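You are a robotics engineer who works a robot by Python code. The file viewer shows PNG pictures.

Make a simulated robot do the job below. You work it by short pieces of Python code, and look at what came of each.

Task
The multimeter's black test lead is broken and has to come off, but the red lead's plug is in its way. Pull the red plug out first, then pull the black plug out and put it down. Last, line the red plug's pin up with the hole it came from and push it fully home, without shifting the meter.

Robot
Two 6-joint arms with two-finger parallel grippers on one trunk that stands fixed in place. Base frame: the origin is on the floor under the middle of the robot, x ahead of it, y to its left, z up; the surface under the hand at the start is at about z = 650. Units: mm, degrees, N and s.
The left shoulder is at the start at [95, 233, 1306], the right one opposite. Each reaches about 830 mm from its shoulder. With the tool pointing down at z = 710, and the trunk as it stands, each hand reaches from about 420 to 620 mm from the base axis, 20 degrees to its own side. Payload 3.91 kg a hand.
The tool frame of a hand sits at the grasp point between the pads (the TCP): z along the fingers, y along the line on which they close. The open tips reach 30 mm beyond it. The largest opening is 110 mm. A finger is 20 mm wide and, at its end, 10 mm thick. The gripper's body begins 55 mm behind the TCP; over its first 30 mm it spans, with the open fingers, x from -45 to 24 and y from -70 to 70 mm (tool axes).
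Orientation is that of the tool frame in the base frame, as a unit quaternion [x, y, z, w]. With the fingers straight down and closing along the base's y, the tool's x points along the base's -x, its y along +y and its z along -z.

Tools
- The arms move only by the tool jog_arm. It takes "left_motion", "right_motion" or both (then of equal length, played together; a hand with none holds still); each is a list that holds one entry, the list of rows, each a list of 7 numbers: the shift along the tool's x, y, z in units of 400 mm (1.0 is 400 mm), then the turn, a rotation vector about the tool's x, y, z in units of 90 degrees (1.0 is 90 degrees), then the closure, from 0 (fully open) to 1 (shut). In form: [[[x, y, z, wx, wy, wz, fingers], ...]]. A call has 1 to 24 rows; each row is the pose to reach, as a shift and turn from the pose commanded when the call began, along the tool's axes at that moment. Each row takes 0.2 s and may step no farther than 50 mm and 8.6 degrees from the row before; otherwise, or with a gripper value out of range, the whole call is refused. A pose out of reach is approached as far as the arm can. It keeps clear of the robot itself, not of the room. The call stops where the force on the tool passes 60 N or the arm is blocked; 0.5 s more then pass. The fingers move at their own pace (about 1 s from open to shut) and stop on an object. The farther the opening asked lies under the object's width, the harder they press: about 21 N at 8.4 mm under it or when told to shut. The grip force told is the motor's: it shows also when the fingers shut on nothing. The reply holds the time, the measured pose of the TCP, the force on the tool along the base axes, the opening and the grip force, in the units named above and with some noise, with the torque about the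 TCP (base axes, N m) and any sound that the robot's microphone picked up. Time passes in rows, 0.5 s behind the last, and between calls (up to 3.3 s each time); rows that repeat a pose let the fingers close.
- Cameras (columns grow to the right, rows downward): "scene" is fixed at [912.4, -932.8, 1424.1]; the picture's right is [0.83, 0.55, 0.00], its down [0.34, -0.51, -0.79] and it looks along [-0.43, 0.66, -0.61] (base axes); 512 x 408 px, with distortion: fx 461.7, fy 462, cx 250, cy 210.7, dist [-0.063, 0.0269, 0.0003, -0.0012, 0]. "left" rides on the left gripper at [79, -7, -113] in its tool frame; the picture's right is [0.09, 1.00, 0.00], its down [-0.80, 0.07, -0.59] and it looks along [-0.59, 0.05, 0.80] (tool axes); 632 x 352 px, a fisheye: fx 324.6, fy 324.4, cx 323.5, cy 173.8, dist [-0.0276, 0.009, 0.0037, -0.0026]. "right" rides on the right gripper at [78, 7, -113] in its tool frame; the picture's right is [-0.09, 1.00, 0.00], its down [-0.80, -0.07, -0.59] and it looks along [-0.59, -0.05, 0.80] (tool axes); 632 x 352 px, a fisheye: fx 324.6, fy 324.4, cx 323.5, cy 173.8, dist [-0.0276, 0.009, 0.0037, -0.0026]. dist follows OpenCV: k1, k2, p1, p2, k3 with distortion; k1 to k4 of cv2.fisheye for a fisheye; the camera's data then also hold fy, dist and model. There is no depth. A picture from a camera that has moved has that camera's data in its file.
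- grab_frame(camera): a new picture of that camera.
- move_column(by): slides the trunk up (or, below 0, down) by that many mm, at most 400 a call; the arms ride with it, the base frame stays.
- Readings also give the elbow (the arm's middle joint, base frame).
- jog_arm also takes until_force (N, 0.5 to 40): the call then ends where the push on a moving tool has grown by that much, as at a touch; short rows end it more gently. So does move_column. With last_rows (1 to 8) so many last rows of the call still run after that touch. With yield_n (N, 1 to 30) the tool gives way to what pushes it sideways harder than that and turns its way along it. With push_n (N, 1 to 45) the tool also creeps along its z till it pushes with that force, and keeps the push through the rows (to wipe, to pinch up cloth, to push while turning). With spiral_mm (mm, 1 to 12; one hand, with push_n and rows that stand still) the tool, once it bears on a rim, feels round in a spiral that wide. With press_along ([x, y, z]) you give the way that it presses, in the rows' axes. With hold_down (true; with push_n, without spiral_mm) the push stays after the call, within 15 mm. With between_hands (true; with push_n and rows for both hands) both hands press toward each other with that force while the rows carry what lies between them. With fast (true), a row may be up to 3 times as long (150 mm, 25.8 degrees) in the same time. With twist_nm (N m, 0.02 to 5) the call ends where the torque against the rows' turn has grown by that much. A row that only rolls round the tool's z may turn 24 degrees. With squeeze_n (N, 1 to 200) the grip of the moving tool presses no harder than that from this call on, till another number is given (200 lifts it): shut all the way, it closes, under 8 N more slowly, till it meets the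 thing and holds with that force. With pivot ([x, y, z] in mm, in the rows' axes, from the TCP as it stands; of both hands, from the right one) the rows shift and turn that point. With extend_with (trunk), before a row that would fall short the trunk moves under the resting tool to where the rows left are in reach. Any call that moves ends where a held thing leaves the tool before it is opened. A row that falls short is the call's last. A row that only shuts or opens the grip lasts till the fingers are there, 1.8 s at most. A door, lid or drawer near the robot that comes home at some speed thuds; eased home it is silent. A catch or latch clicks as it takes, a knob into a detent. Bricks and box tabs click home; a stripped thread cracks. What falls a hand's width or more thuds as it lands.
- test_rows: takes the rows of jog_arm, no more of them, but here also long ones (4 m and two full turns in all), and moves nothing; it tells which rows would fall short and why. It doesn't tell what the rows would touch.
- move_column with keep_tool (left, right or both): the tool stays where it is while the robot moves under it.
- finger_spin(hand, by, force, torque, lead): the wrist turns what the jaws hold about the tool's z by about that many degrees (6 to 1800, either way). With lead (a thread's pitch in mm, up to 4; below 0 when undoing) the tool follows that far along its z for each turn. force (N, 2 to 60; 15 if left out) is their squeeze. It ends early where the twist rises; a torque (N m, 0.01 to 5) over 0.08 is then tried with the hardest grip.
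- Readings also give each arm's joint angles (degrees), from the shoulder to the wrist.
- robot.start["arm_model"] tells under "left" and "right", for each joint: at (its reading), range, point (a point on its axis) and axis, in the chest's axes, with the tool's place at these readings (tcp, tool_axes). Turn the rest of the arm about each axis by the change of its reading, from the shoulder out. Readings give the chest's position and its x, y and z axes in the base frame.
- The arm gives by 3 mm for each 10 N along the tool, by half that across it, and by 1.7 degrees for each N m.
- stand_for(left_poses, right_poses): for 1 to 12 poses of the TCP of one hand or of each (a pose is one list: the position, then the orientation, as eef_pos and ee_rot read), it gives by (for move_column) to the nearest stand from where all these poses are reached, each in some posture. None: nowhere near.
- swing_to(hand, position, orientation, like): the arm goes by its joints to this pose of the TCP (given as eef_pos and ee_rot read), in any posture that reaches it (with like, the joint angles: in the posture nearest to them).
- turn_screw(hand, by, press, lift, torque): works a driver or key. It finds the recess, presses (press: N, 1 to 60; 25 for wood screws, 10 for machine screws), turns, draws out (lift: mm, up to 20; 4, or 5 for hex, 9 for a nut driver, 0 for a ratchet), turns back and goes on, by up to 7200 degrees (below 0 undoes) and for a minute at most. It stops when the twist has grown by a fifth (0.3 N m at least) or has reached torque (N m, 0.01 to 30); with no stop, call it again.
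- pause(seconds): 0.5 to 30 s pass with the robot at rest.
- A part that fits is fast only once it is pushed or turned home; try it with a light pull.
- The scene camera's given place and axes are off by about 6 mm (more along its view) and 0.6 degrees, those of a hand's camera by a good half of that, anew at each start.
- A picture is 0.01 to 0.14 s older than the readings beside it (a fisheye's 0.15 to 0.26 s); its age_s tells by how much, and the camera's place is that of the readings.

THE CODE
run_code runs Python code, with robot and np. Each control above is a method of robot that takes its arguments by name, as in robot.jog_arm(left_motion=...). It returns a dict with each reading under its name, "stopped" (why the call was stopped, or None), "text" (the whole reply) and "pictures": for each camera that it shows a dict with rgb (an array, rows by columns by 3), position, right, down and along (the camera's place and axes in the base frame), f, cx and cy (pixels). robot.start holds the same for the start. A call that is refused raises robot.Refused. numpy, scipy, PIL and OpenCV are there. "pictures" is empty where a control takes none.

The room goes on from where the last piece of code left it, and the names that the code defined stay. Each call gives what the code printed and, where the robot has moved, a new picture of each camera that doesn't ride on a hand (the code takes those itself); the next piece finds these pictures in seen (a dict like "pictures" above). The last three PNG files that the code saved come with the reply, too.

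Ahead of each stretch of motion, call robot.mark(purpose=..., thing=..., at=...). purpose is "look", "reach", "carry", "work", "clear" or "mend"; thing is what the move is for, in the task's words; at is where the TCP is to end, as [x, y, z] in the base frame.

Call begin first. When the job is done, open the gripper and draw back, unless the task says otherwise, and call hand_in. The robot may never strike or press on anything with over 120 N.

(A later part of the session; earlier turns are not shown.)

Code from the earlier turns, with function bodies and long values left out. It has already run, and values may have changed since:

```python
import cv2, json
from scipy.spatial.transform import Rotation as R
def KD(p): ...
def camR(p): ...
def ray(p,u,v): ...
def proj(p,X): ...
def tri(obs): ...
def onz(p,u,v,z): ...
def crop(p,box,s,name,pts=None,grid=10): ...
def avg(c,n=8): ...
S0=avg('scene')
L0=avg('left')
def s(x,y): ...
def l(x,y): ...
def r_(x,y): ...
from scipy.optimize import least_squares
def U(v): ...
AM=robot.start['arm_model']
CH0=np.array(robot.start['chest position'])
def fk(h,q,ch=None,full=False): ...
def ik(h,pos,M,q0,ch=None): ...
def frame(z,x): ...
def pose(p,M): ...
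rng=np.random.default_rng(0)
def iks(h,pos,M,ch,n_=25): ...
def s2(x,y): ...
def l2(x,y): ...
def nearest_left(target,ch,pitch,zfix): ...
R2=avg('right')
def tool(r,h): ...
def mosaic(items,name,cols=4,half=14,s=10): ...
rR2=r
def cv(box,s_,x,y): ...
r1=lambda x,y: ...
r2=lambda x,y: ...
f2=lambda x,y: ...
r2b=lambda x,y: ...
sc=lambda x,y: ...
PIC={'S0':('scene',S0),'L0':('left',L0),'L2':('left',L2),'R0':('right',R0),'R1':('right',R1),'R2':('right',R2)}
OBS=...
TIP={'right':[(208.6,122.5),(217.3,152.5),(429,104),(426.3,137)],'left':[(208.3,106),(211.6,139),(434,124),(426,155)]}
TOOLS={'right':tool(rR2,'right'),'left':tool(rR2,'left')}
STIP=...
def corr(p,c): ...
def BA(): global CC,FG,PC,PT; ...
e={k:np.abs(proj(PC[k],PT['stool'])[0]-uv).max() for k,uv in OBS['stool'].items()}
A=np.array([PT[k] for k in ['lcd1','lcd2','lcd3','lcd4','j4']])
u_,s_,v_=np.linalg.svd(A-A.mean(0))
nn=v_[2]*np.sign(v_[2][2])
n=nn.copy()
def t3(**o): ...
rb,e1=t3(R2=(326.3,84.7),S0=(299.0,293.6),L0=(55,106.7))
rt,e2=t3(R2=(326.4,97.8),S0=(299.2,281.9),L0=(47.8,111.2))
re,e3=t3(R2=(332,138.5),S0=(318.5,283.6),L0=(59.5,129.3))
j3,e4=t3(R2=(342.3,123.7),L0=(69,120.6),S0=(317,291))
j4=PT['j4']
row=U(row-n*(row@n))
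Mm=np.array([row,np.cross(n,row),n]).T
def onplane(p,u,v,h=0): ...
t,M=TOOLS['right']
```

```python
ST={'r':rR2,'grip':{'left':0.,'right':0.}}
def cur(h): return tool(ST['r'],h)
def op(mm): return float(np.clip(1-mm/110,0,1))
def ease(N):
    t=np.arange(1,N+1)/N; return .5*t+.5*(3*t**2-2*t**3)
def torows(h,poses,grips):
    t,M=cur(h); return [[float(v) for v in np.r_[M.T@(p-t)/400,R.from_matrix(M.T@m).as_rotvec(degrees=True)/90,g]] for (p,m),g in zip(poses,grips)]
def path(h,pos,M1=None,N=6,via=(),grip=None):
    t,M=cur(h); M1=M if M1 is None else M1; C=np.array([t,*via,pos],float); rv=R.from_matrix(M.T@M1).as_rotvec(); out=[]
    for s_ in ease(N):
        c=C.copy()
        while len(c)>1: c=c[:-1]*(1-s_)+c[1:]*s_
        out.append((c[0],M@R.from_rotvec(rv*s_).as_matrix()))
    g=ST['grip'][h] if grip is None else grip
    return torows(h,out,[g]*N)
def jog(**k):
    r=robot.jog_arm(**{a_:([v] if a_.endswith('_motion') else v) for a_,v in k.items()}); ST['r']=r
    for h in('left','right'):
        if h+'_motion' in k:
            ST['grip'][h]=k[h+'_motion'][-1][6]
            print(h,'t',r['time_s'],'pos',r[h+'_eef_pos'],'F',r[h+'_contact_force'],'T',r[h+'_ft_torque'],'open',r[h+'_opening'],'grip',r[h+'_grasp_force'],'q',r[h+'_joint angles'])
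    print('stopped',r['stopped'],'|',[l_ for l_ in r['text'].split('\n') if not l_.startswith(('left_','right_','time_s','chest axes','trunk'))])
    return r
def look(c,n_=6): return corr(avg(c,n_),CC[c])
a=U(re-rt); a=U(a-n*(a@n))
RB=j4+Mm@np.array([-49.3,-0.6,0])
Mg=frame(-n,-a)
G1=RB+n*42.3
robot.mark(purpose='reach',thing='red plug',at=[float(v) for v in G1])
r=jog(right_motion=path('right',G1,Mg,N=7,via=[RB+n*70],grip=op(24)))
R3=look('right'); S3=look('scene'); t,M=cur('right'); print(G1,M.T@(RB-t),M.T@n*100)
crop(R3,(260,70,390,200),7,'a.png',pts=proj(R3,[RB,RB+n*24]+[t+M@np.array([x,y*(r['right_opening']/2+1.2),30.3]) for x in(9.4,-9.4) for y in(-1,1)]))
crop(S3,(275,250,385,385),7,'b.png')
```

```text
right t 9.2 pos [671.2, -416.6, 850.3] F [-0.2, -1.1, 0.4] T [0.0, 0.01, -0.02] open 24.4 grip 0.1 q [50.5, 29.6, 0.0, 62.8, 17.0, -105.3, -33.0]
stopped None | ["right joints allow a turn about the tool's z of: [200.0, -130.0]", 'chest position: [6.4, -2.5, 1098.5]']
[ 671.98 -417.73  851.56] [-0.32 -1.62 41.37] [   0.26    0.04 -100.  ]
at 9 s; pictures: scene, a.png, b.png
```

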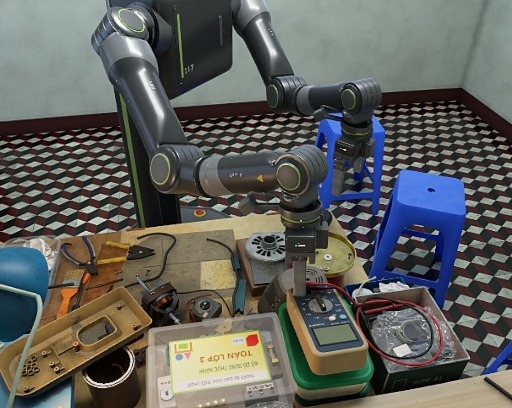

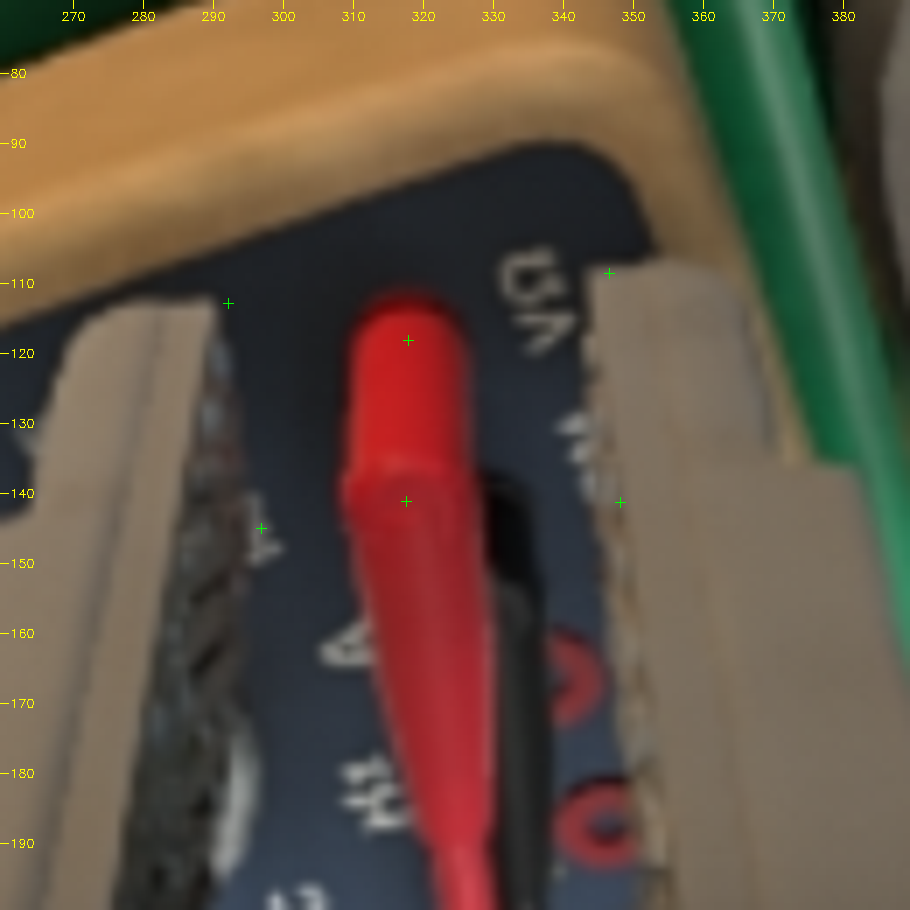

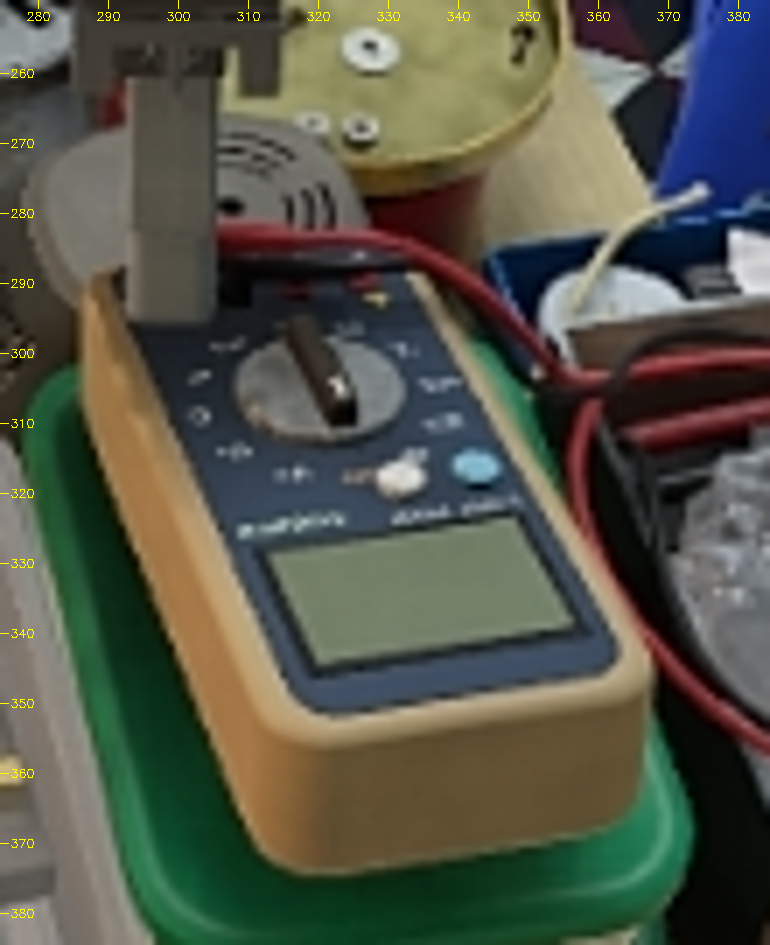

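```python
r=jog(right_motion=[[0,0,0,0,0,0,1.0]])
rG1=r; R4=look('right'); S4=look('scene')
def shift(A,B,box):
    a_=cv2.cvtColor(A['rgb'],cv2.COLOR_RGB2GRAY).astype(np.float32); b_=cv2.cvtColor(B['rgb'],cv2.COLOR_RGB2GRAY).astype(np.float32)
    W=np.array([[1,0,box[0]],[0,1,box[1]]],np.float32)
    c,W=cv2.findTransformECC(a_[box[1]:box[3],box[0]:box[2]].copy(),b_,W,cv2.MOTION_TRANSLATION,(3,100,1e-6),None,1); return (W[:,2]-box[:2]).round(2),round(c,3)
def meter(S): print('meter px shift: dial',shift(S0,S,(298,303,345,322)),'lcd',shift(S0,S,(310,325,362,355)))
meter(S4)
crop(R4,(260,70,390,200),7,'a.png')
```

```text
right t 10.2 pos [670.8, -417.6, 850.7] F [0.4, -0.4, 0.3] T [0.01, -0.04, 0.0] open 7.9 grip 20.7 q [50.4, 29.6, 0.0, 62.9, 17.1, -105.4, -33.0]
stopped None | ["right joints allow a turn about the tool's z of: [200.0, -130.0]", 'chest position: [6.5, -2.5, 1098.5]']
meter px shift: dial (array([-0.1 , -0.03]), 0.942) lcd (array([-0.12, -0.11]), 0.993)
at 10 s; pictures: scene, a.png
```

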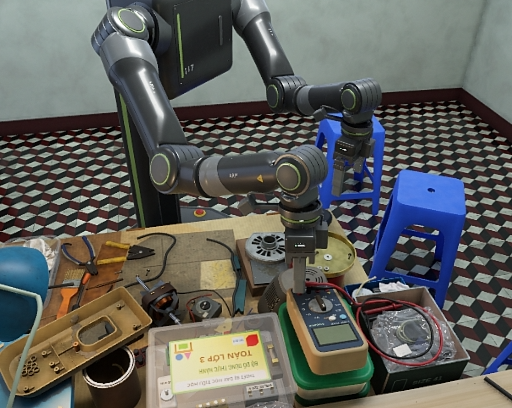

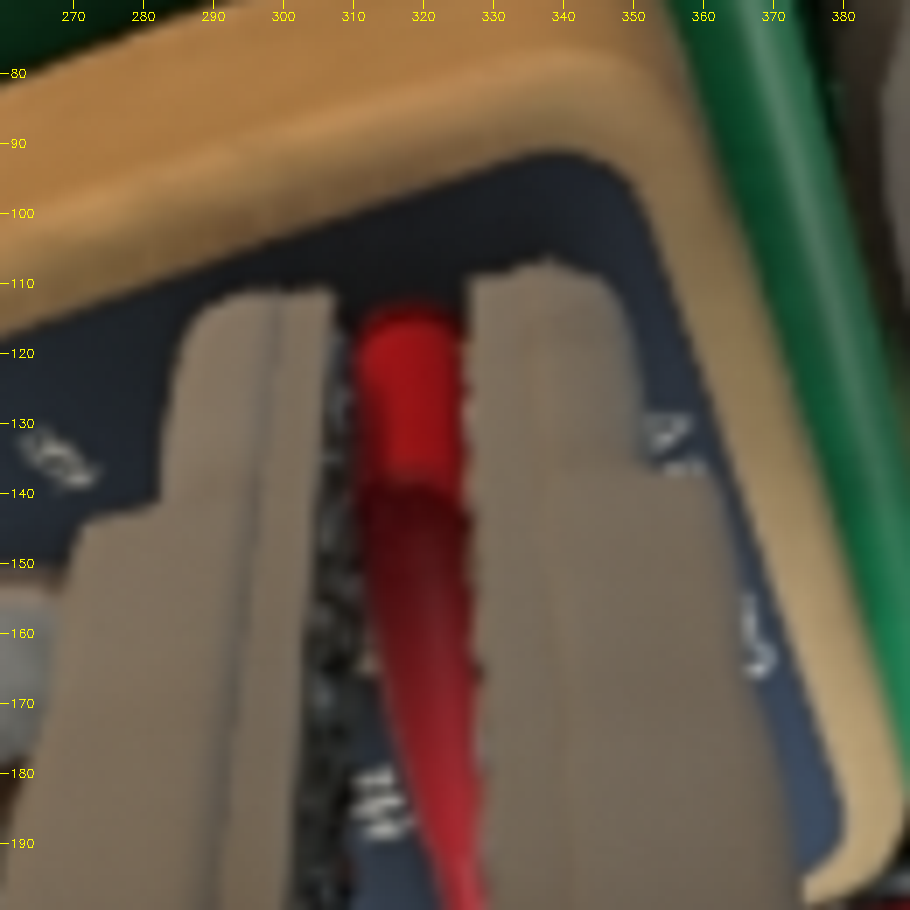

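```python
t,M=cur('right')
robot.mark(purpose='work',thing='red plug',at=[float(v) for v in t+n*40])
r=jog(right_motion=[[0,0,-d/400,0,0,0,1.0] for d in (2,4,6,8)],until_force=12)
R5=look('right'); S5=look('scene'); meter(S5)
crop(R5,(260,70,390,200),7,'a.png'); crop(S5,(275,250,385,385),7,'b.png')
```

```text
right t 11.7 pos [671.1, -417.3, 856.7] F [0.3, -0.1, -2.9] T [0.11, 0.18, 0.0] open 8.0 grip 21.0 q [51.0, 29.8, 0.0, 63.1, 17.4, -106.5, -33.0]
stopped None | ["right joints allow a turn about the tool's z of: [200.0, -130.0]", 'chest position: [5.8, -3.6, 1098.4]']
meter px shift: dial (array([-0.1 , -1.12]), 0.869) lcd (array([-0.57,  0.5 ]), 0.915)
at 12 s; pictures: scene, a.png, b.png
```

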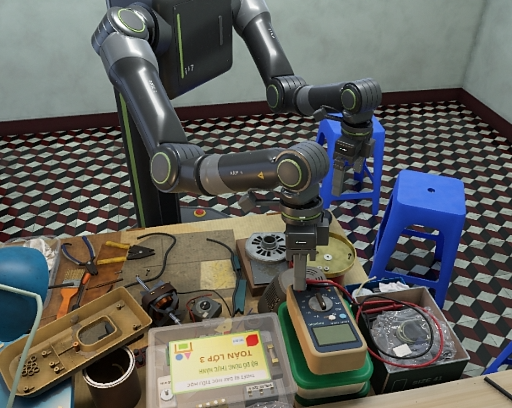

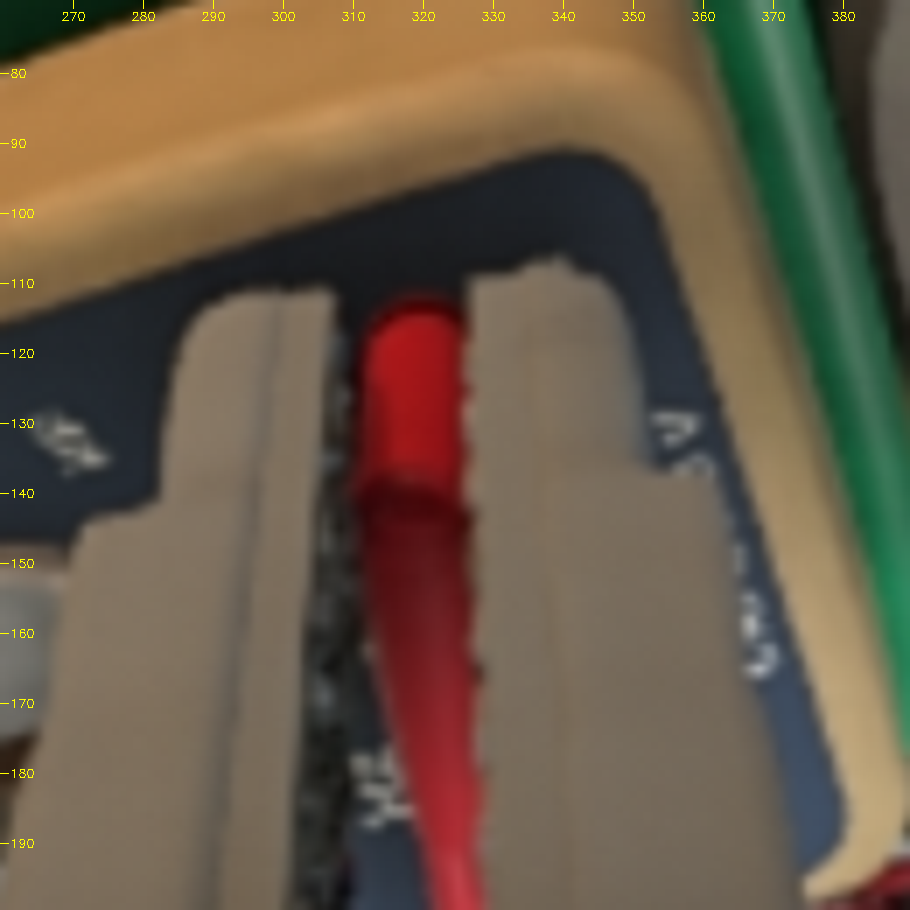

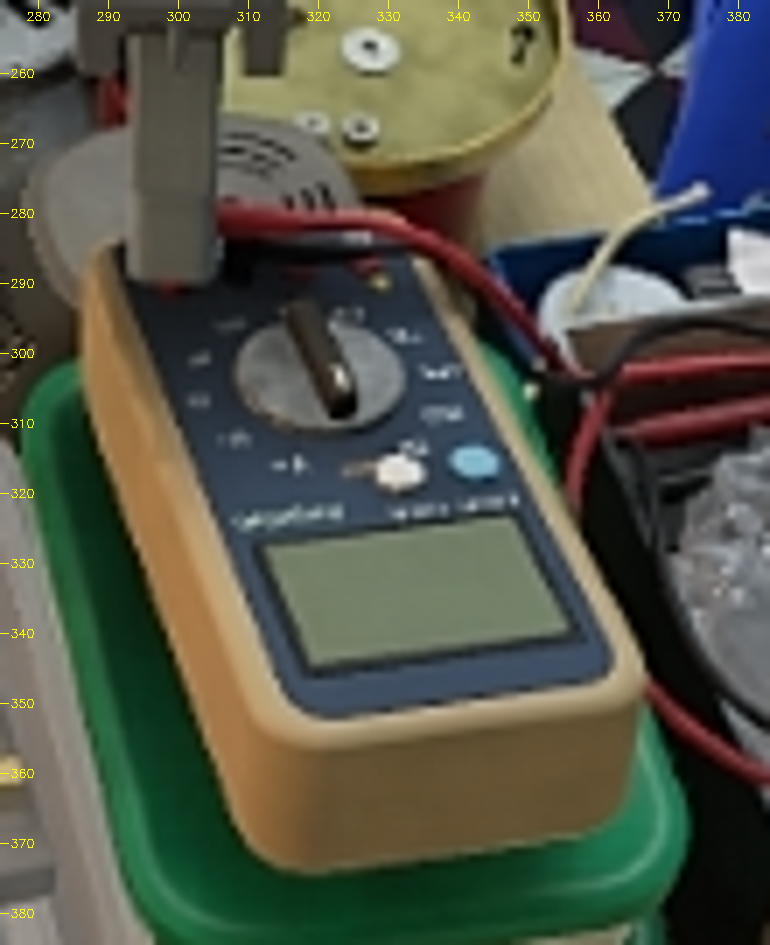

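```python
for nm,uv in [('near-left corner',r2(590,215)),('near-right corner',r2(800,770)),('face nl',r2(590,262)),('face nr',r2(757,757)),('far right',f2(408,403))]:
    X=onplane(PC['R2'],*uv); print(nm,X,Mm.T@(X-j4))
def reach_left(target,ch,mg=0.5):
    idx=[0,1,3,4,5,6]; rg=np.array(AM['left']['range'])[idx].copy(); rg[:,0]+=mg; rg[:,1]-=mg
    def f(x):
        q=np.zeros(7);q[idx]=x;p,m=fk('left',q,ch); g=p+30*m[:,2]
        return np.r_[(g[:2]-target[:2]),5*(g[2]-target[2])]
    res=[]
    for i in range(5):
        s_=least_squares(f,rng.uniform(rg[:,0],rg[:,1]),bounds=(rg[:,0],rg[:,1])); res.append((s_.cost,s_.x))
    res.sort(key=lambda r:r[0]); q=np.zeros(7);q[idx]=res[0][1];p,m,pts=fk('left',q,ch,True); g=p+30*m[:,2]; return q,g,round(np.linalg.norm(g-target),1),m[:,2],pts[3],pts[5]
tg=j4+Mm@np.array([10,16,0]); print(tg)
for dz in [-200,-250,-300,-350,-400,-450,-500,-550]:
    print(dz,*reach_left(tg,CH0+[0,0,dz]))
```

```text
near-left corner [ 653.67 -420.45  805.67] [-64.8   19.86   0.  ]
near-right corner [ 707.95 -364.26  805.53] [13.25 23.27  0.  ]
face nl [ 658.68 -418.03  806.1 ] [-59.5   18.12   0.  ]
face nr [ 708.52 -370.2   806.56] [ 9.58 18.45  0.  ]
far right [ 821.34 -481.01  842.26] [  15.28 -143.56   -0.  ]
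[ 710.47 -371.65  807.1 ]
-200 [ 71.4  -22.5    0.     5.27  83.04 -29.77 -56.38] [ 676.02 -295.    808.29] 84.0 [ 0.39 -0.86 -0.33] [368.34  46.12 990.08] [ 591.01 -105.81  881.35]
-250 [ 76.28 -22.5    0.     5.21  83.35 -30.92 166.83] [ 683.89 -309.54  807.95] 67.6 [ 0.38 -0.88 -0.3 ] [373.76  39.99 964.11] [ 601.31 -116.61  873.65]
-300 [ 81.13 -22.5    0.     5.18  83.5  -31.35 107.11] [ 689.98 -322.9   807.69] 52.9 [ 0.37 -0.89 -0.27] [377.04  33.8  938.35] [ 607.89 -127.58  866.6 ]
-350 [ 85.92 -22.5    0.     5.21  83.37 -30.92 142.43] [ 694.77 -334.97  807.49] 39.9 [ 0.38 -0.89 -0.24] [378.19  27.64 912.47] [ 610.71 -138.56  859.59]
-400 [ 90.6  -22.5    0.     5.28 -96.9   29.64 167.79] [ 698.65 -345.49  807.34] 28.7 [ 0.4  -0.89 -0.2 ] [377.3   21.62 886.03] [ 609.94 -149.24  851.82]
-450 [ 95.12 -22.5    0.     5.41  82.31 -27.22  50.08] [ 701.88 -354.28  807.23] 19.4 [ 0.44 -0.88 -0.16] [374.56  15.84 858.65] [ 605.6  -159.81  842.88]
-500 [  99.42  -22.5     0.      5.59   80.98  -23.91 -137.75] [ 704.44 -360.78  807.16] 12.4 [ 0.48 -0.87 -0.11] [370.24  10.4  829.96] [ 598.34 -169.74  831.79]
-550 [ 103.5   -22.5     0.      5.82   78.82  -19.72 -131.42] [ 706.03 -364.62  807.12] 8.3 [ 0.53 -0.84 -0.05] [364.65   5.34 799.76] [ 588.58 -179.04  818.28]
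at 12 s; pictures: none, as the robot has not moved
```

```python
r=robot.pause(seconds=0.6); ST['r']=r; print(r['text'])
R6=look('right'); S6=look('scene'); meter(S6)
print('hand cam shift',shift(R5,R6,(225,100,280,140)),shift(R4,R6,(225,100,280,140)))
crop(R6,(0,0,632,352),2,'a.png',grid=50); crop(R4,(0,0,632,352),2,'b.png',grid=50)
print('table edge',onz(PC['S0'],*f2(250,460),650),onz(PC['S0'],*f2(660,418),650))
```

```text
time_s: 12.4
left_eef_pos: [598.3, -45.6, 833.4]
left_ee_rot: [0.0, 1.0, 0.002, -0.001]
left_contact_force: [-0.3, 0.4, 0.7]
left_mean force: [-0.07, -0.52, 0.26]
left_ft_torque: [-0.02, -0.01, 0.01]
left_opening: 110.2
left_grasp_force: 0.2
left_joint angles: [57.5, -19.8, 0.0, 59.8, -5.6, -114.6, 26.1]
left_elbow: [348.9, 77.2, 926.3]
right_eef_pos: [671.2, -417.0, 861.3]
right_ee_rot: [-0.247, 0.963, -0.095, 0.06]
right_contact_force: [-0.9, 0.8, 1.0]
right_mean force: [-0.04, 0.41, -1.5]
right_ft_torque: [0.02, 0.02, 0.0]
right_opening: 7.9
right_grasp_force: 20.7
right_joint angles: [50.7, 30.0, 0.0, 64.1, 17.5, -106.5, -32.7]
right_elbow: [367.0, -374.7, 936.1]
trunk travel left (down, up): [-593.0, 347.0]
chest position: [5.3, -3.3, 1098.5]
chest axes: [[1.0, 0.0, -0.0052], [0.0, 1.0, 0.002], [0.0052, -0.002, 1.0]]
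heard: pop
meter px shift: dial (array([-1.56, -1.72]), 0.883) lcd (array([-2.3 , -2.09]), 0.96)
hand cam shift (array([ 0.18, -0.34]), 0.996) (array([ 1.59, -3.2 ]), 0.991)
table edge [ 135.6  -352.99  650.  ] [537.17  25.57 650.  ]
at 12 s; pictures: scene, a.png, b.png
```

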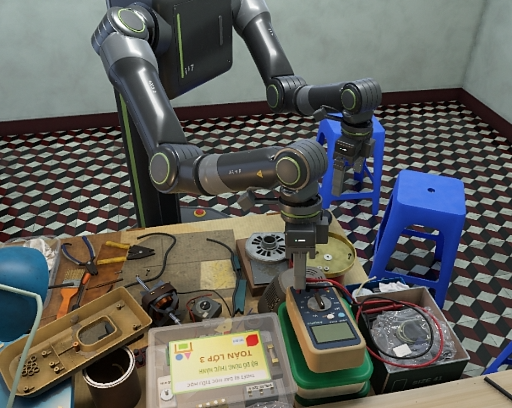

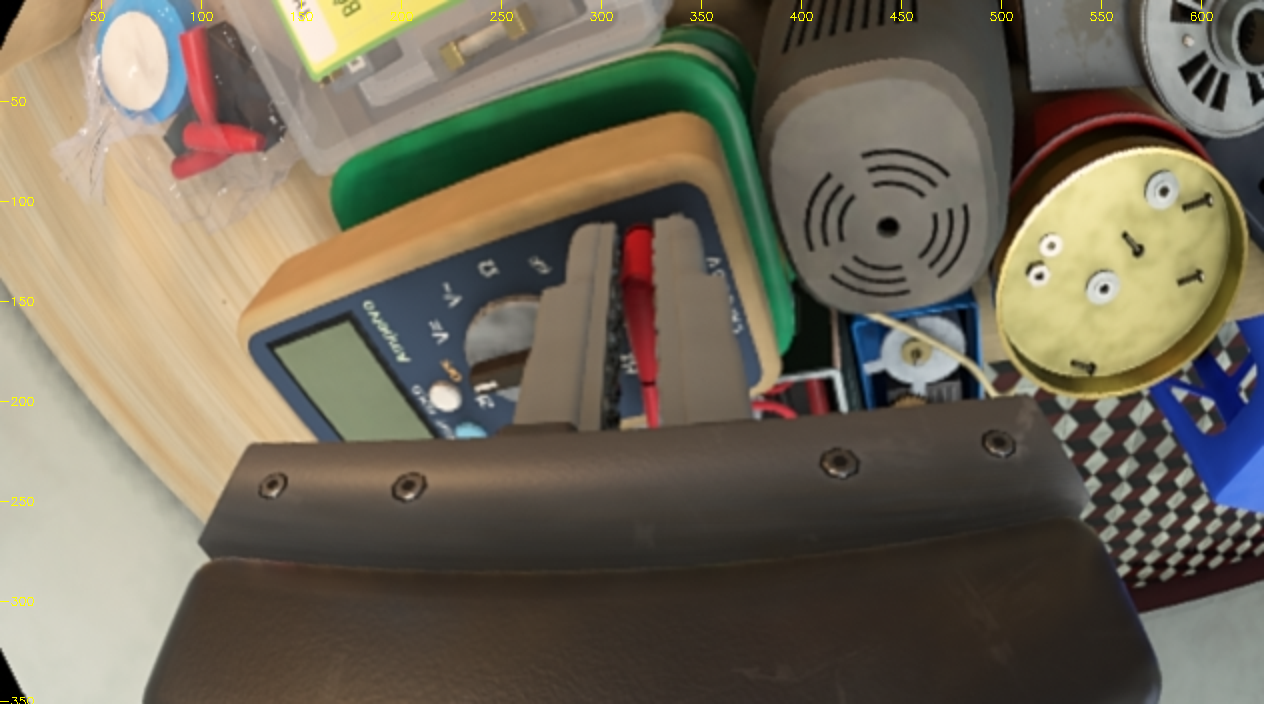

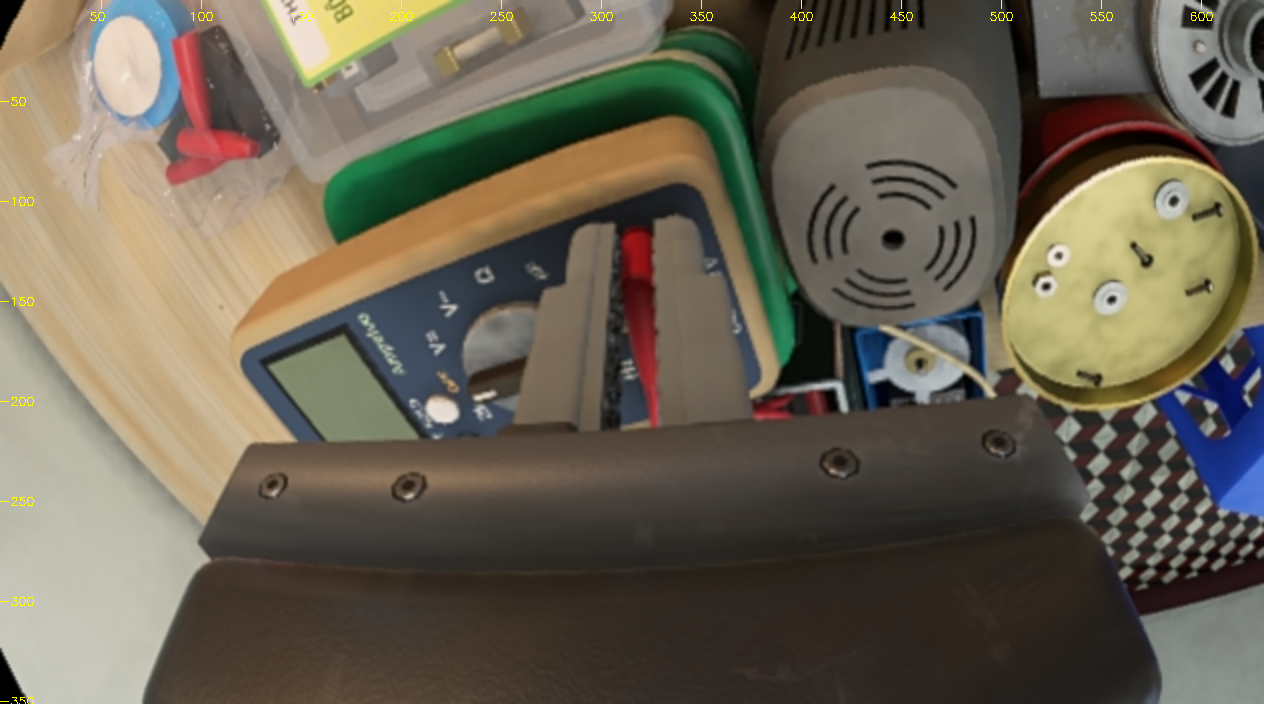

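```python
R7=look('right'); S7=look('scene'); meter(S7)
crop(R7,(0,0,632,352),2,'a.png',grid=50); crop(R7,(260,70,390,200),7,'b.png'); crop(S7,(275,250,385,385),7,'c.png')
```

```text
meter px shift: dial (array([-1.55, -1.73]), 0.883) lcd (array([-2.29, -2.09]), 0.96)
at 12 s; pictures: a.png, b.png, c.png
```

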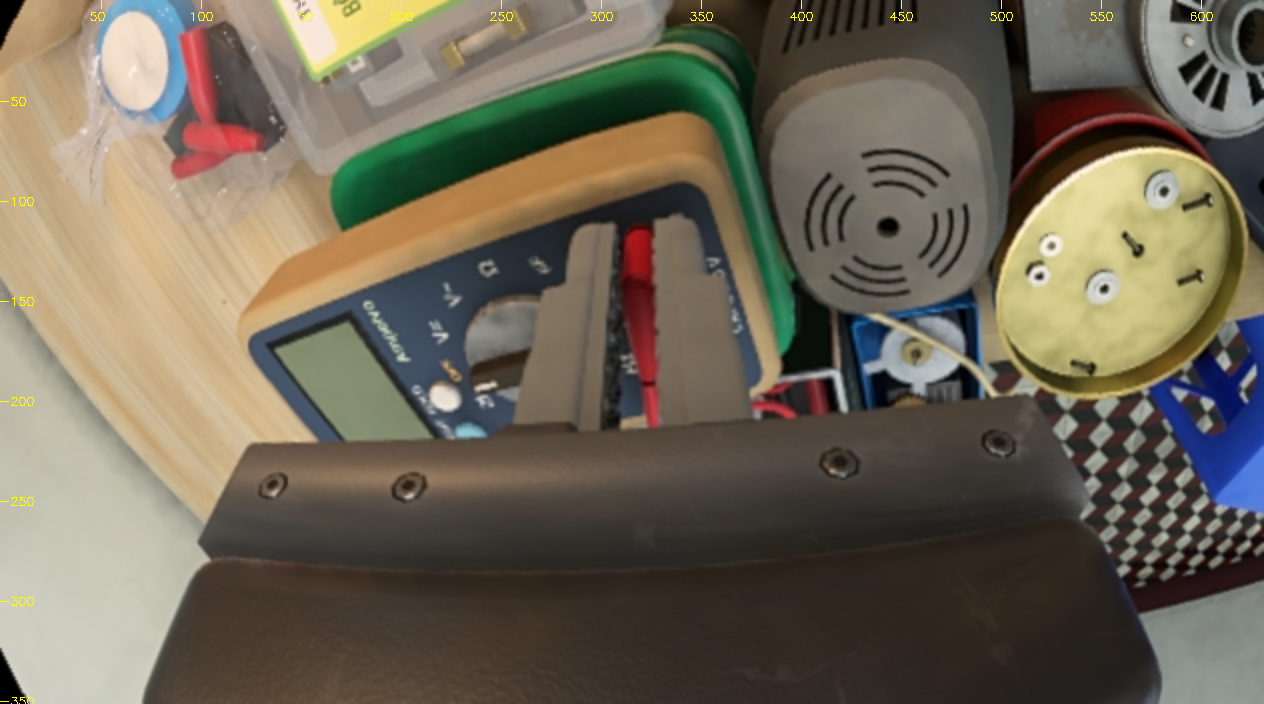

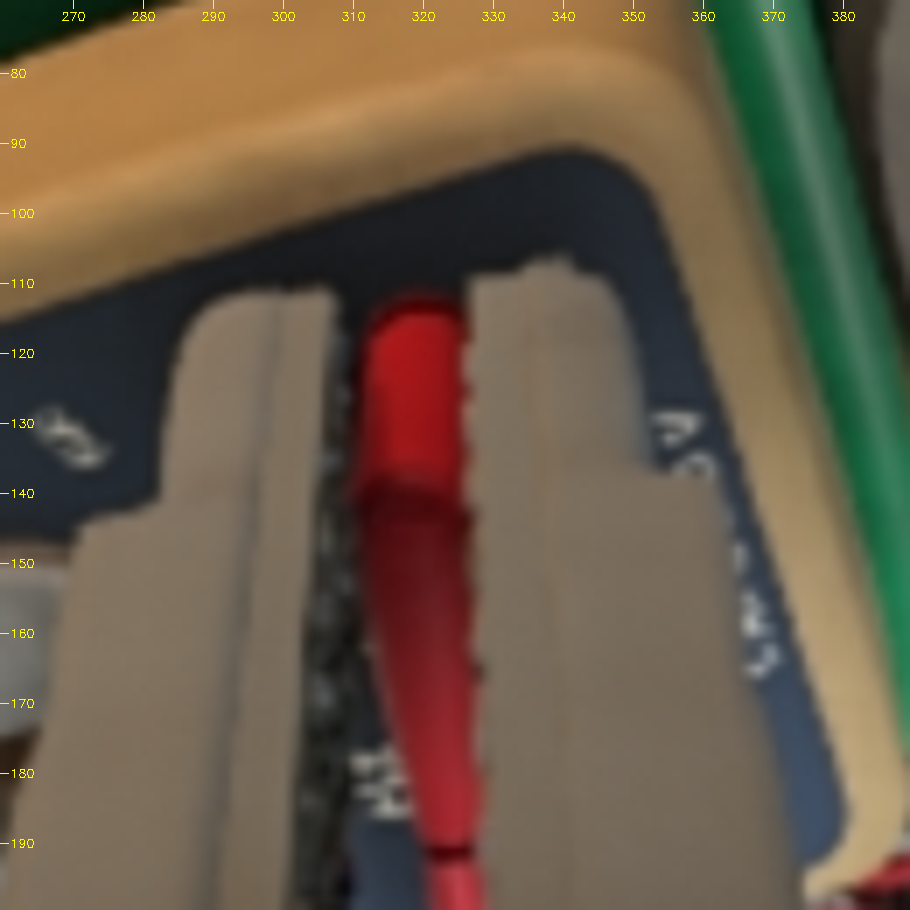

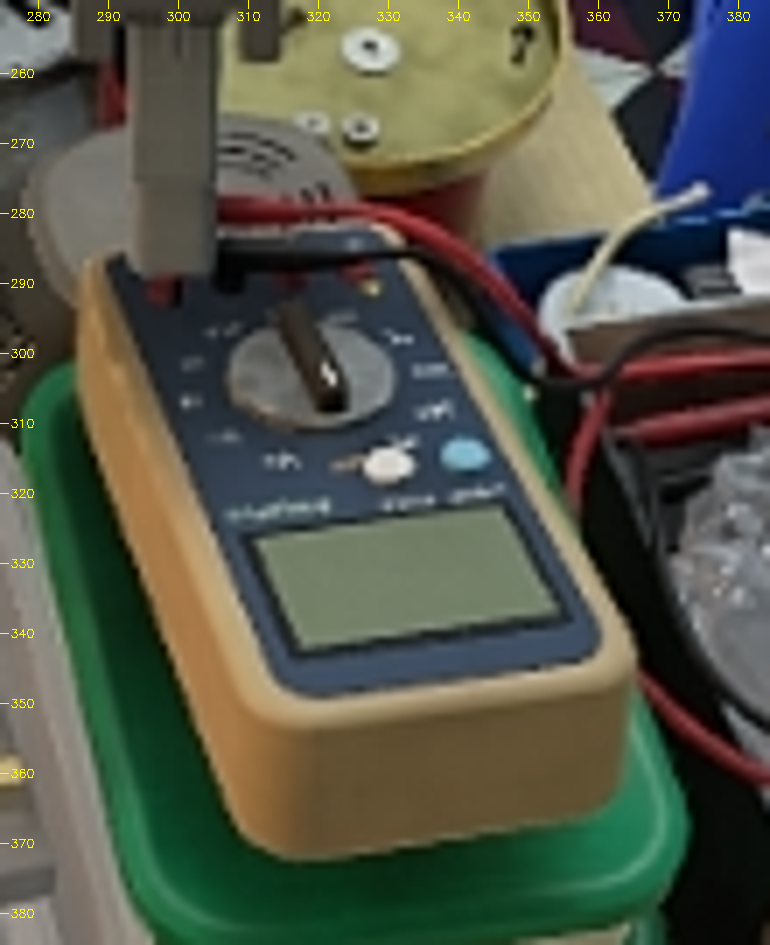

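```python
r=jog(right_motion=[[0,0,-d/400,0,0,0,1.0] for d in (3,7,12,17,22,26)],until_force=6)
R8=look('right'); S8=look('scene'); meter(S8); r8=r
crop(R8,(0,0,632,352),2,'a.png',grid=50); crop(R8,(260,60,390,190),7,'b.png'); crop(S8,(275,250,385,385),7,'c.png')
```

```text
right t 14.3 pos [667.9, -411.1, 883.7] F [0.8, 0.2, -0.4] T [-0.04, 0.01, -0.02] open 0.0 grip 15.2 q [52.0, 30.5, 0.0, 66.5, 18.1, -110.2, -32.1]
stopped stopped in row 6 (right hand): the held thing left the tool; the commanded pose is now the measured one | ["right joints allow a turn about the tool's z of: [200.0, -140.0]", 'chest position: [5.3, -3.4, 1098.4]', 'stopped in row 6 (right hand): the held thing left the tool; the commanded pose is now the measured one']
meter px shift: dial (array([-1.54, -1.72]), 0.909) lcd (array([-2.32, -2.12]), 0.959)
at 14 s; pictures: scene, a.png, b.png, c.png
```

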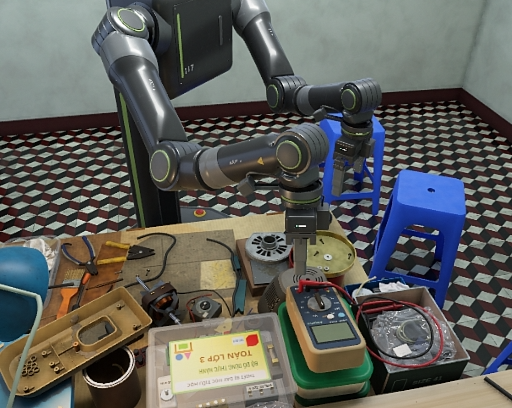

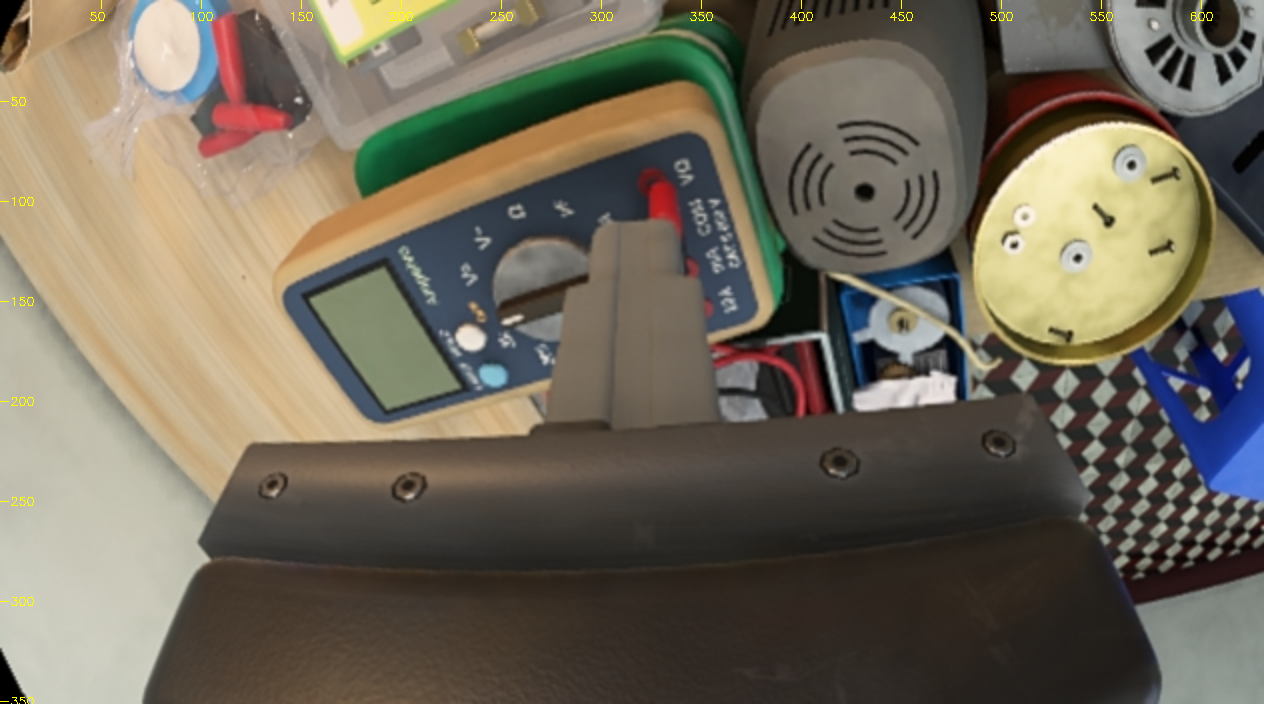

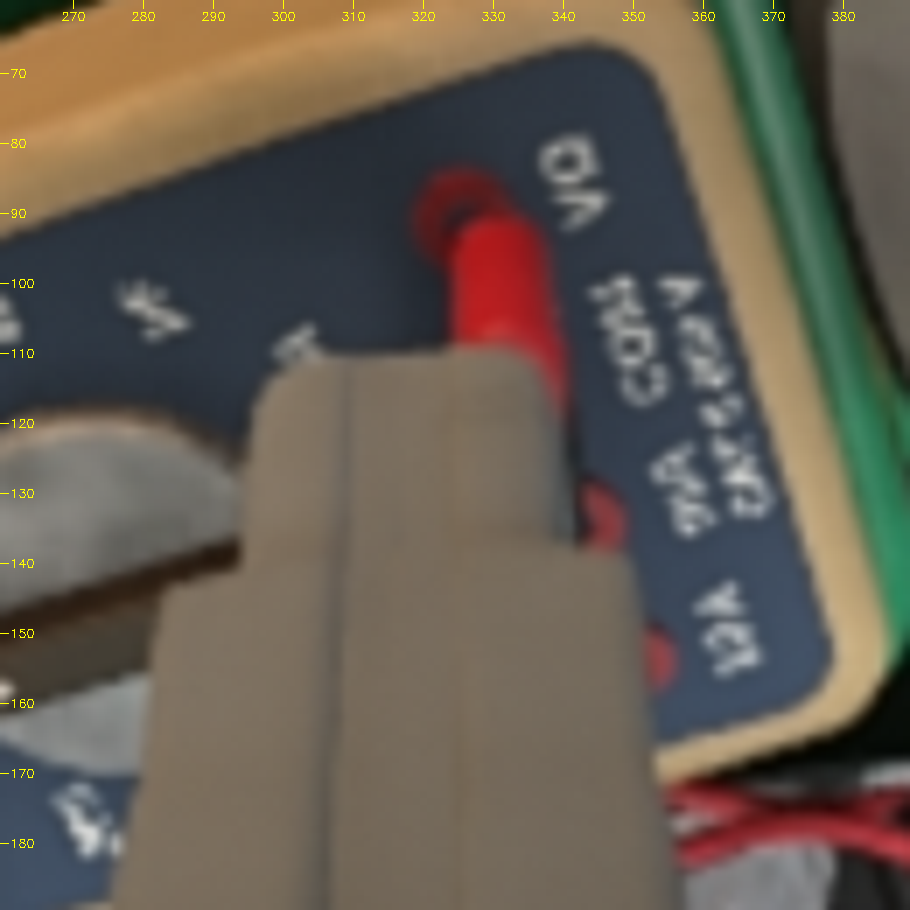

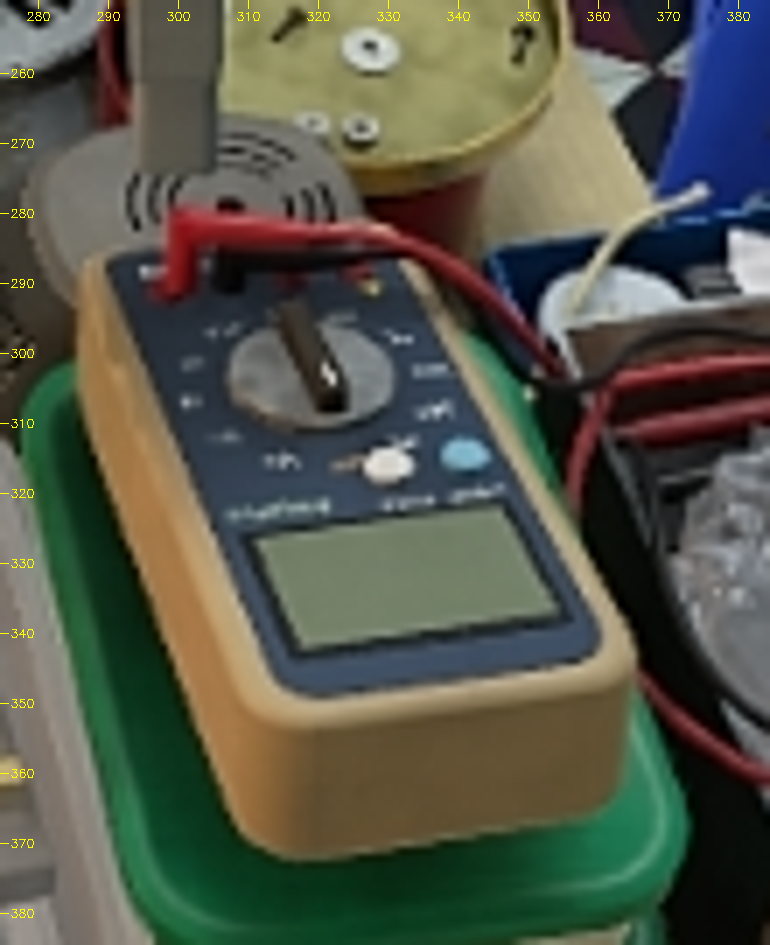

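```python
crop(S8,(288,272,340,300),20,'a.png',grid=5); crop(S7,(288,272,340,300),20,'b.png',grid=5); crop(S8,(320,265,470,400),8,'c.png')
b8=lambda x,y:cv((260,60),7,x,y); c8=lambda x,y:cv((275,250),7,x,y)
for nm,u1,u2 in [('white',f2(472,338),c8(389,465)),('blue',f2(493,376),c8(465,455)),('lcd1',f2(386,264),c8(256,541)),('lcd2',f2(460,387),c8(502,504)),('lcd3',f2(389,409),c8(561,612)),('lcd4',f2(309,297),c8(306,651)),('hole',b8(462,218),c8(160,293))]:
    X,e=tri([(R8,*u1),(S8,*u2)]); print(nm,X,e,X-PT.get(nm,RB))
print(tri([(R8,331,96),(S8,299.6,290.5)]),tri([(R8,332.3,112.5),(S8,300.7,280.3)]))
```

```text
white [ 751.65 -455.76  830.66] [0.3, 0.3] [-3.99  1.48  0.19]
blue [ 765.32 -443.73  831.22] [0.3, 0.3] [-3.4   0.88  0.34]
lcd1 [ 736.02 -493.26  831.38] [0.8, 0.8] [-4.15  0.82 -0.12]
lcd2 [ 778.69 -453.98  832.8 ] [0.8, 0.8] [-4.45  0.03  0.95]
lcd3 [ 803.73 -479.54  840.04] [0.6, 0.6] [-4.45  0.85 -0.12]
lcd4 [ 761.29 -519.96  839.97] [1.1, 1.1] [-4.55  1.47  0.41]
hole [ 674.07 -422.33  811.46] [0.3, 0.3] [-4.56  1.93  1.17]
(array([ 676.14, -417.78,  810.81]), [0.3, 0.3]) (array([ 673.96, -413.66,  831.7 ]), [0.1, 0.1])
at 14 s; pictures: a.png, b.png, c.png
```

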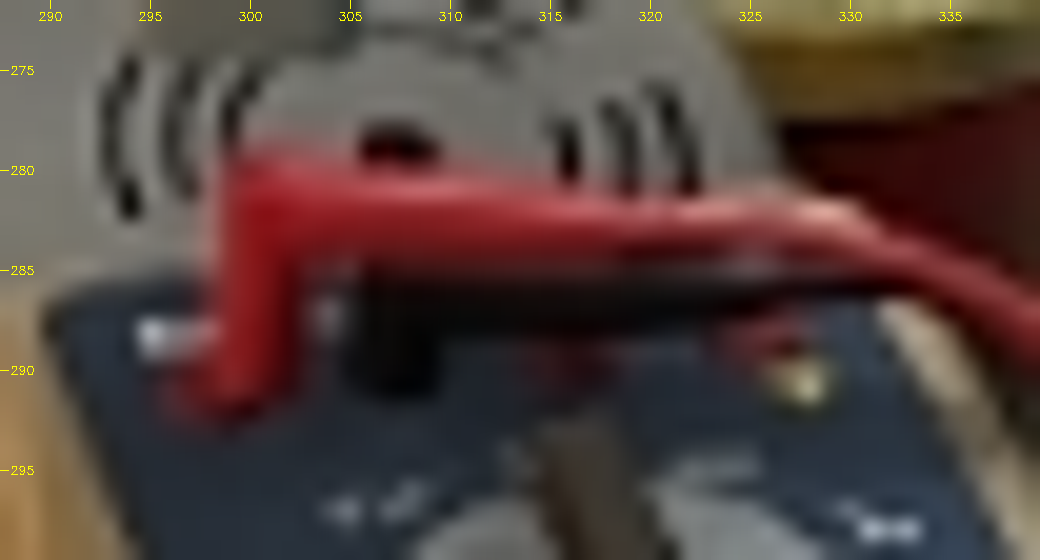

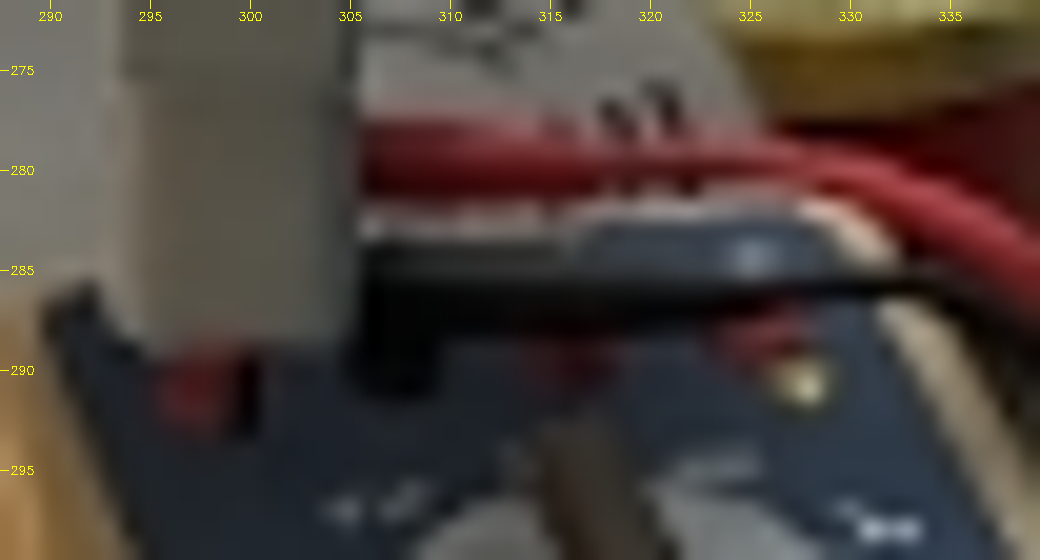

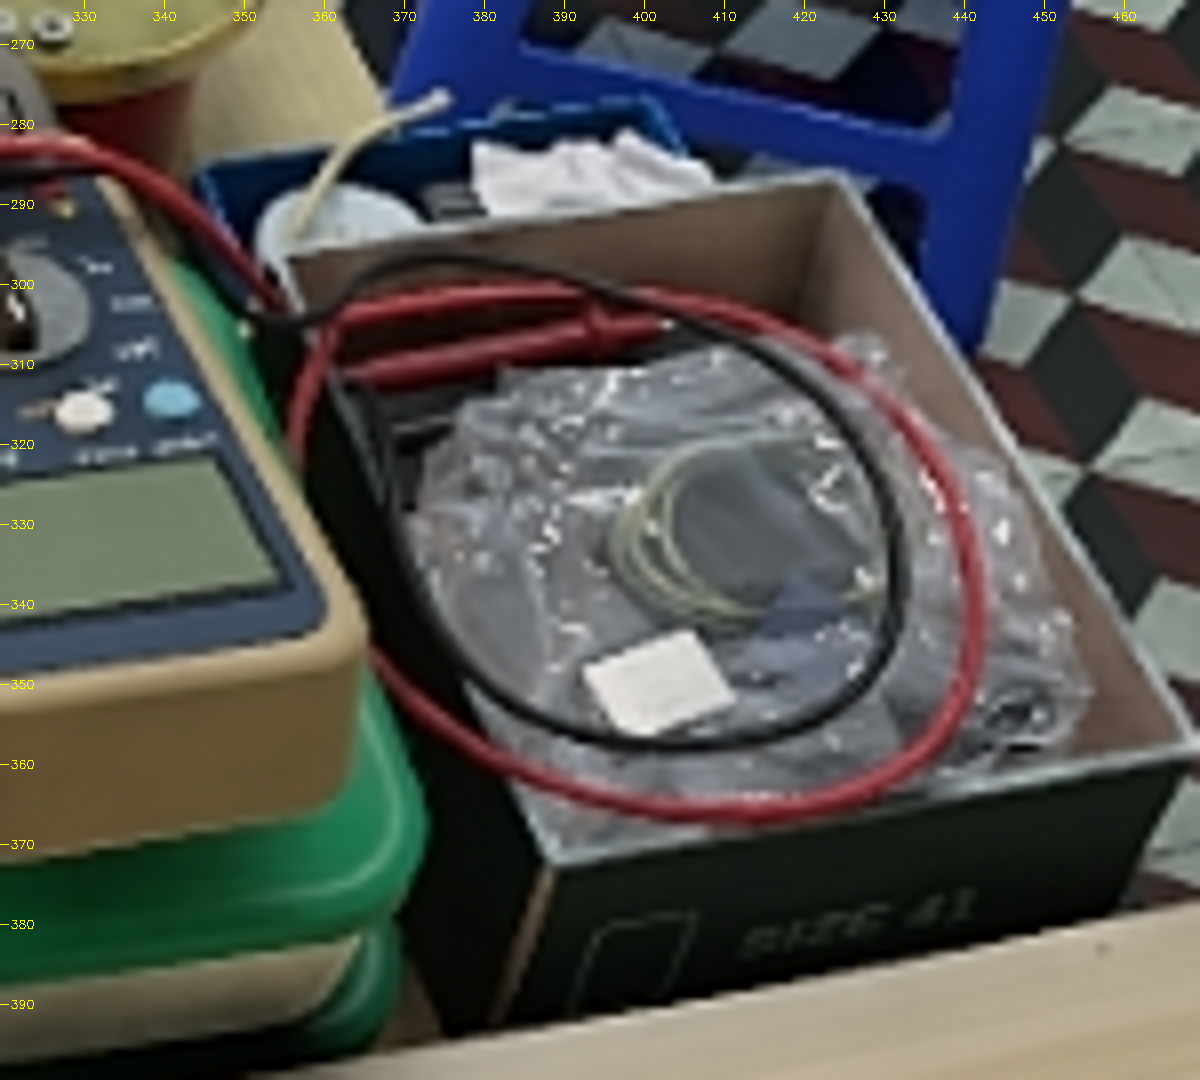

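```python
rb2=np.array([676.1,-417.8,810.3]); rt2=np.array([674.0,-413.7,831.7])
robot.mark(purpose='mend',thing='red plug',at=[float(v) for v in rt2+n*18])
r=jog(right_motion=path('right',rt2+n*44,Mg,N=3,grip=op(26)))
R9=look('right'); S9=look('scene'); meter(S9); r9=r
crop(R9,(260,70,390,200),7,'a.png',pts=proj(R9,[rb2,rt2]))
```

```text
right t 15.2 pos [665.3, -407.6, 876.4] F [0.1, -0.1, -0.4] T [-0.02, -0.02, -0.02] open 25.9 grip 0.1 q [51.2, 29.8, 0.0, 66.9, 17.8, -109.8, -31.7]
stopped None | ["right joints allow a turn about the tool's z of: [200.0, -140.0]", 'chest position: [5.3, -3.3, 1098.4]']
meter px shift: dial (array([-1.56, -1.73]), 0.907) lcd (array([-2.31, -2.12]), 0.96)
at 15 s; pictures: scene, a.png
```

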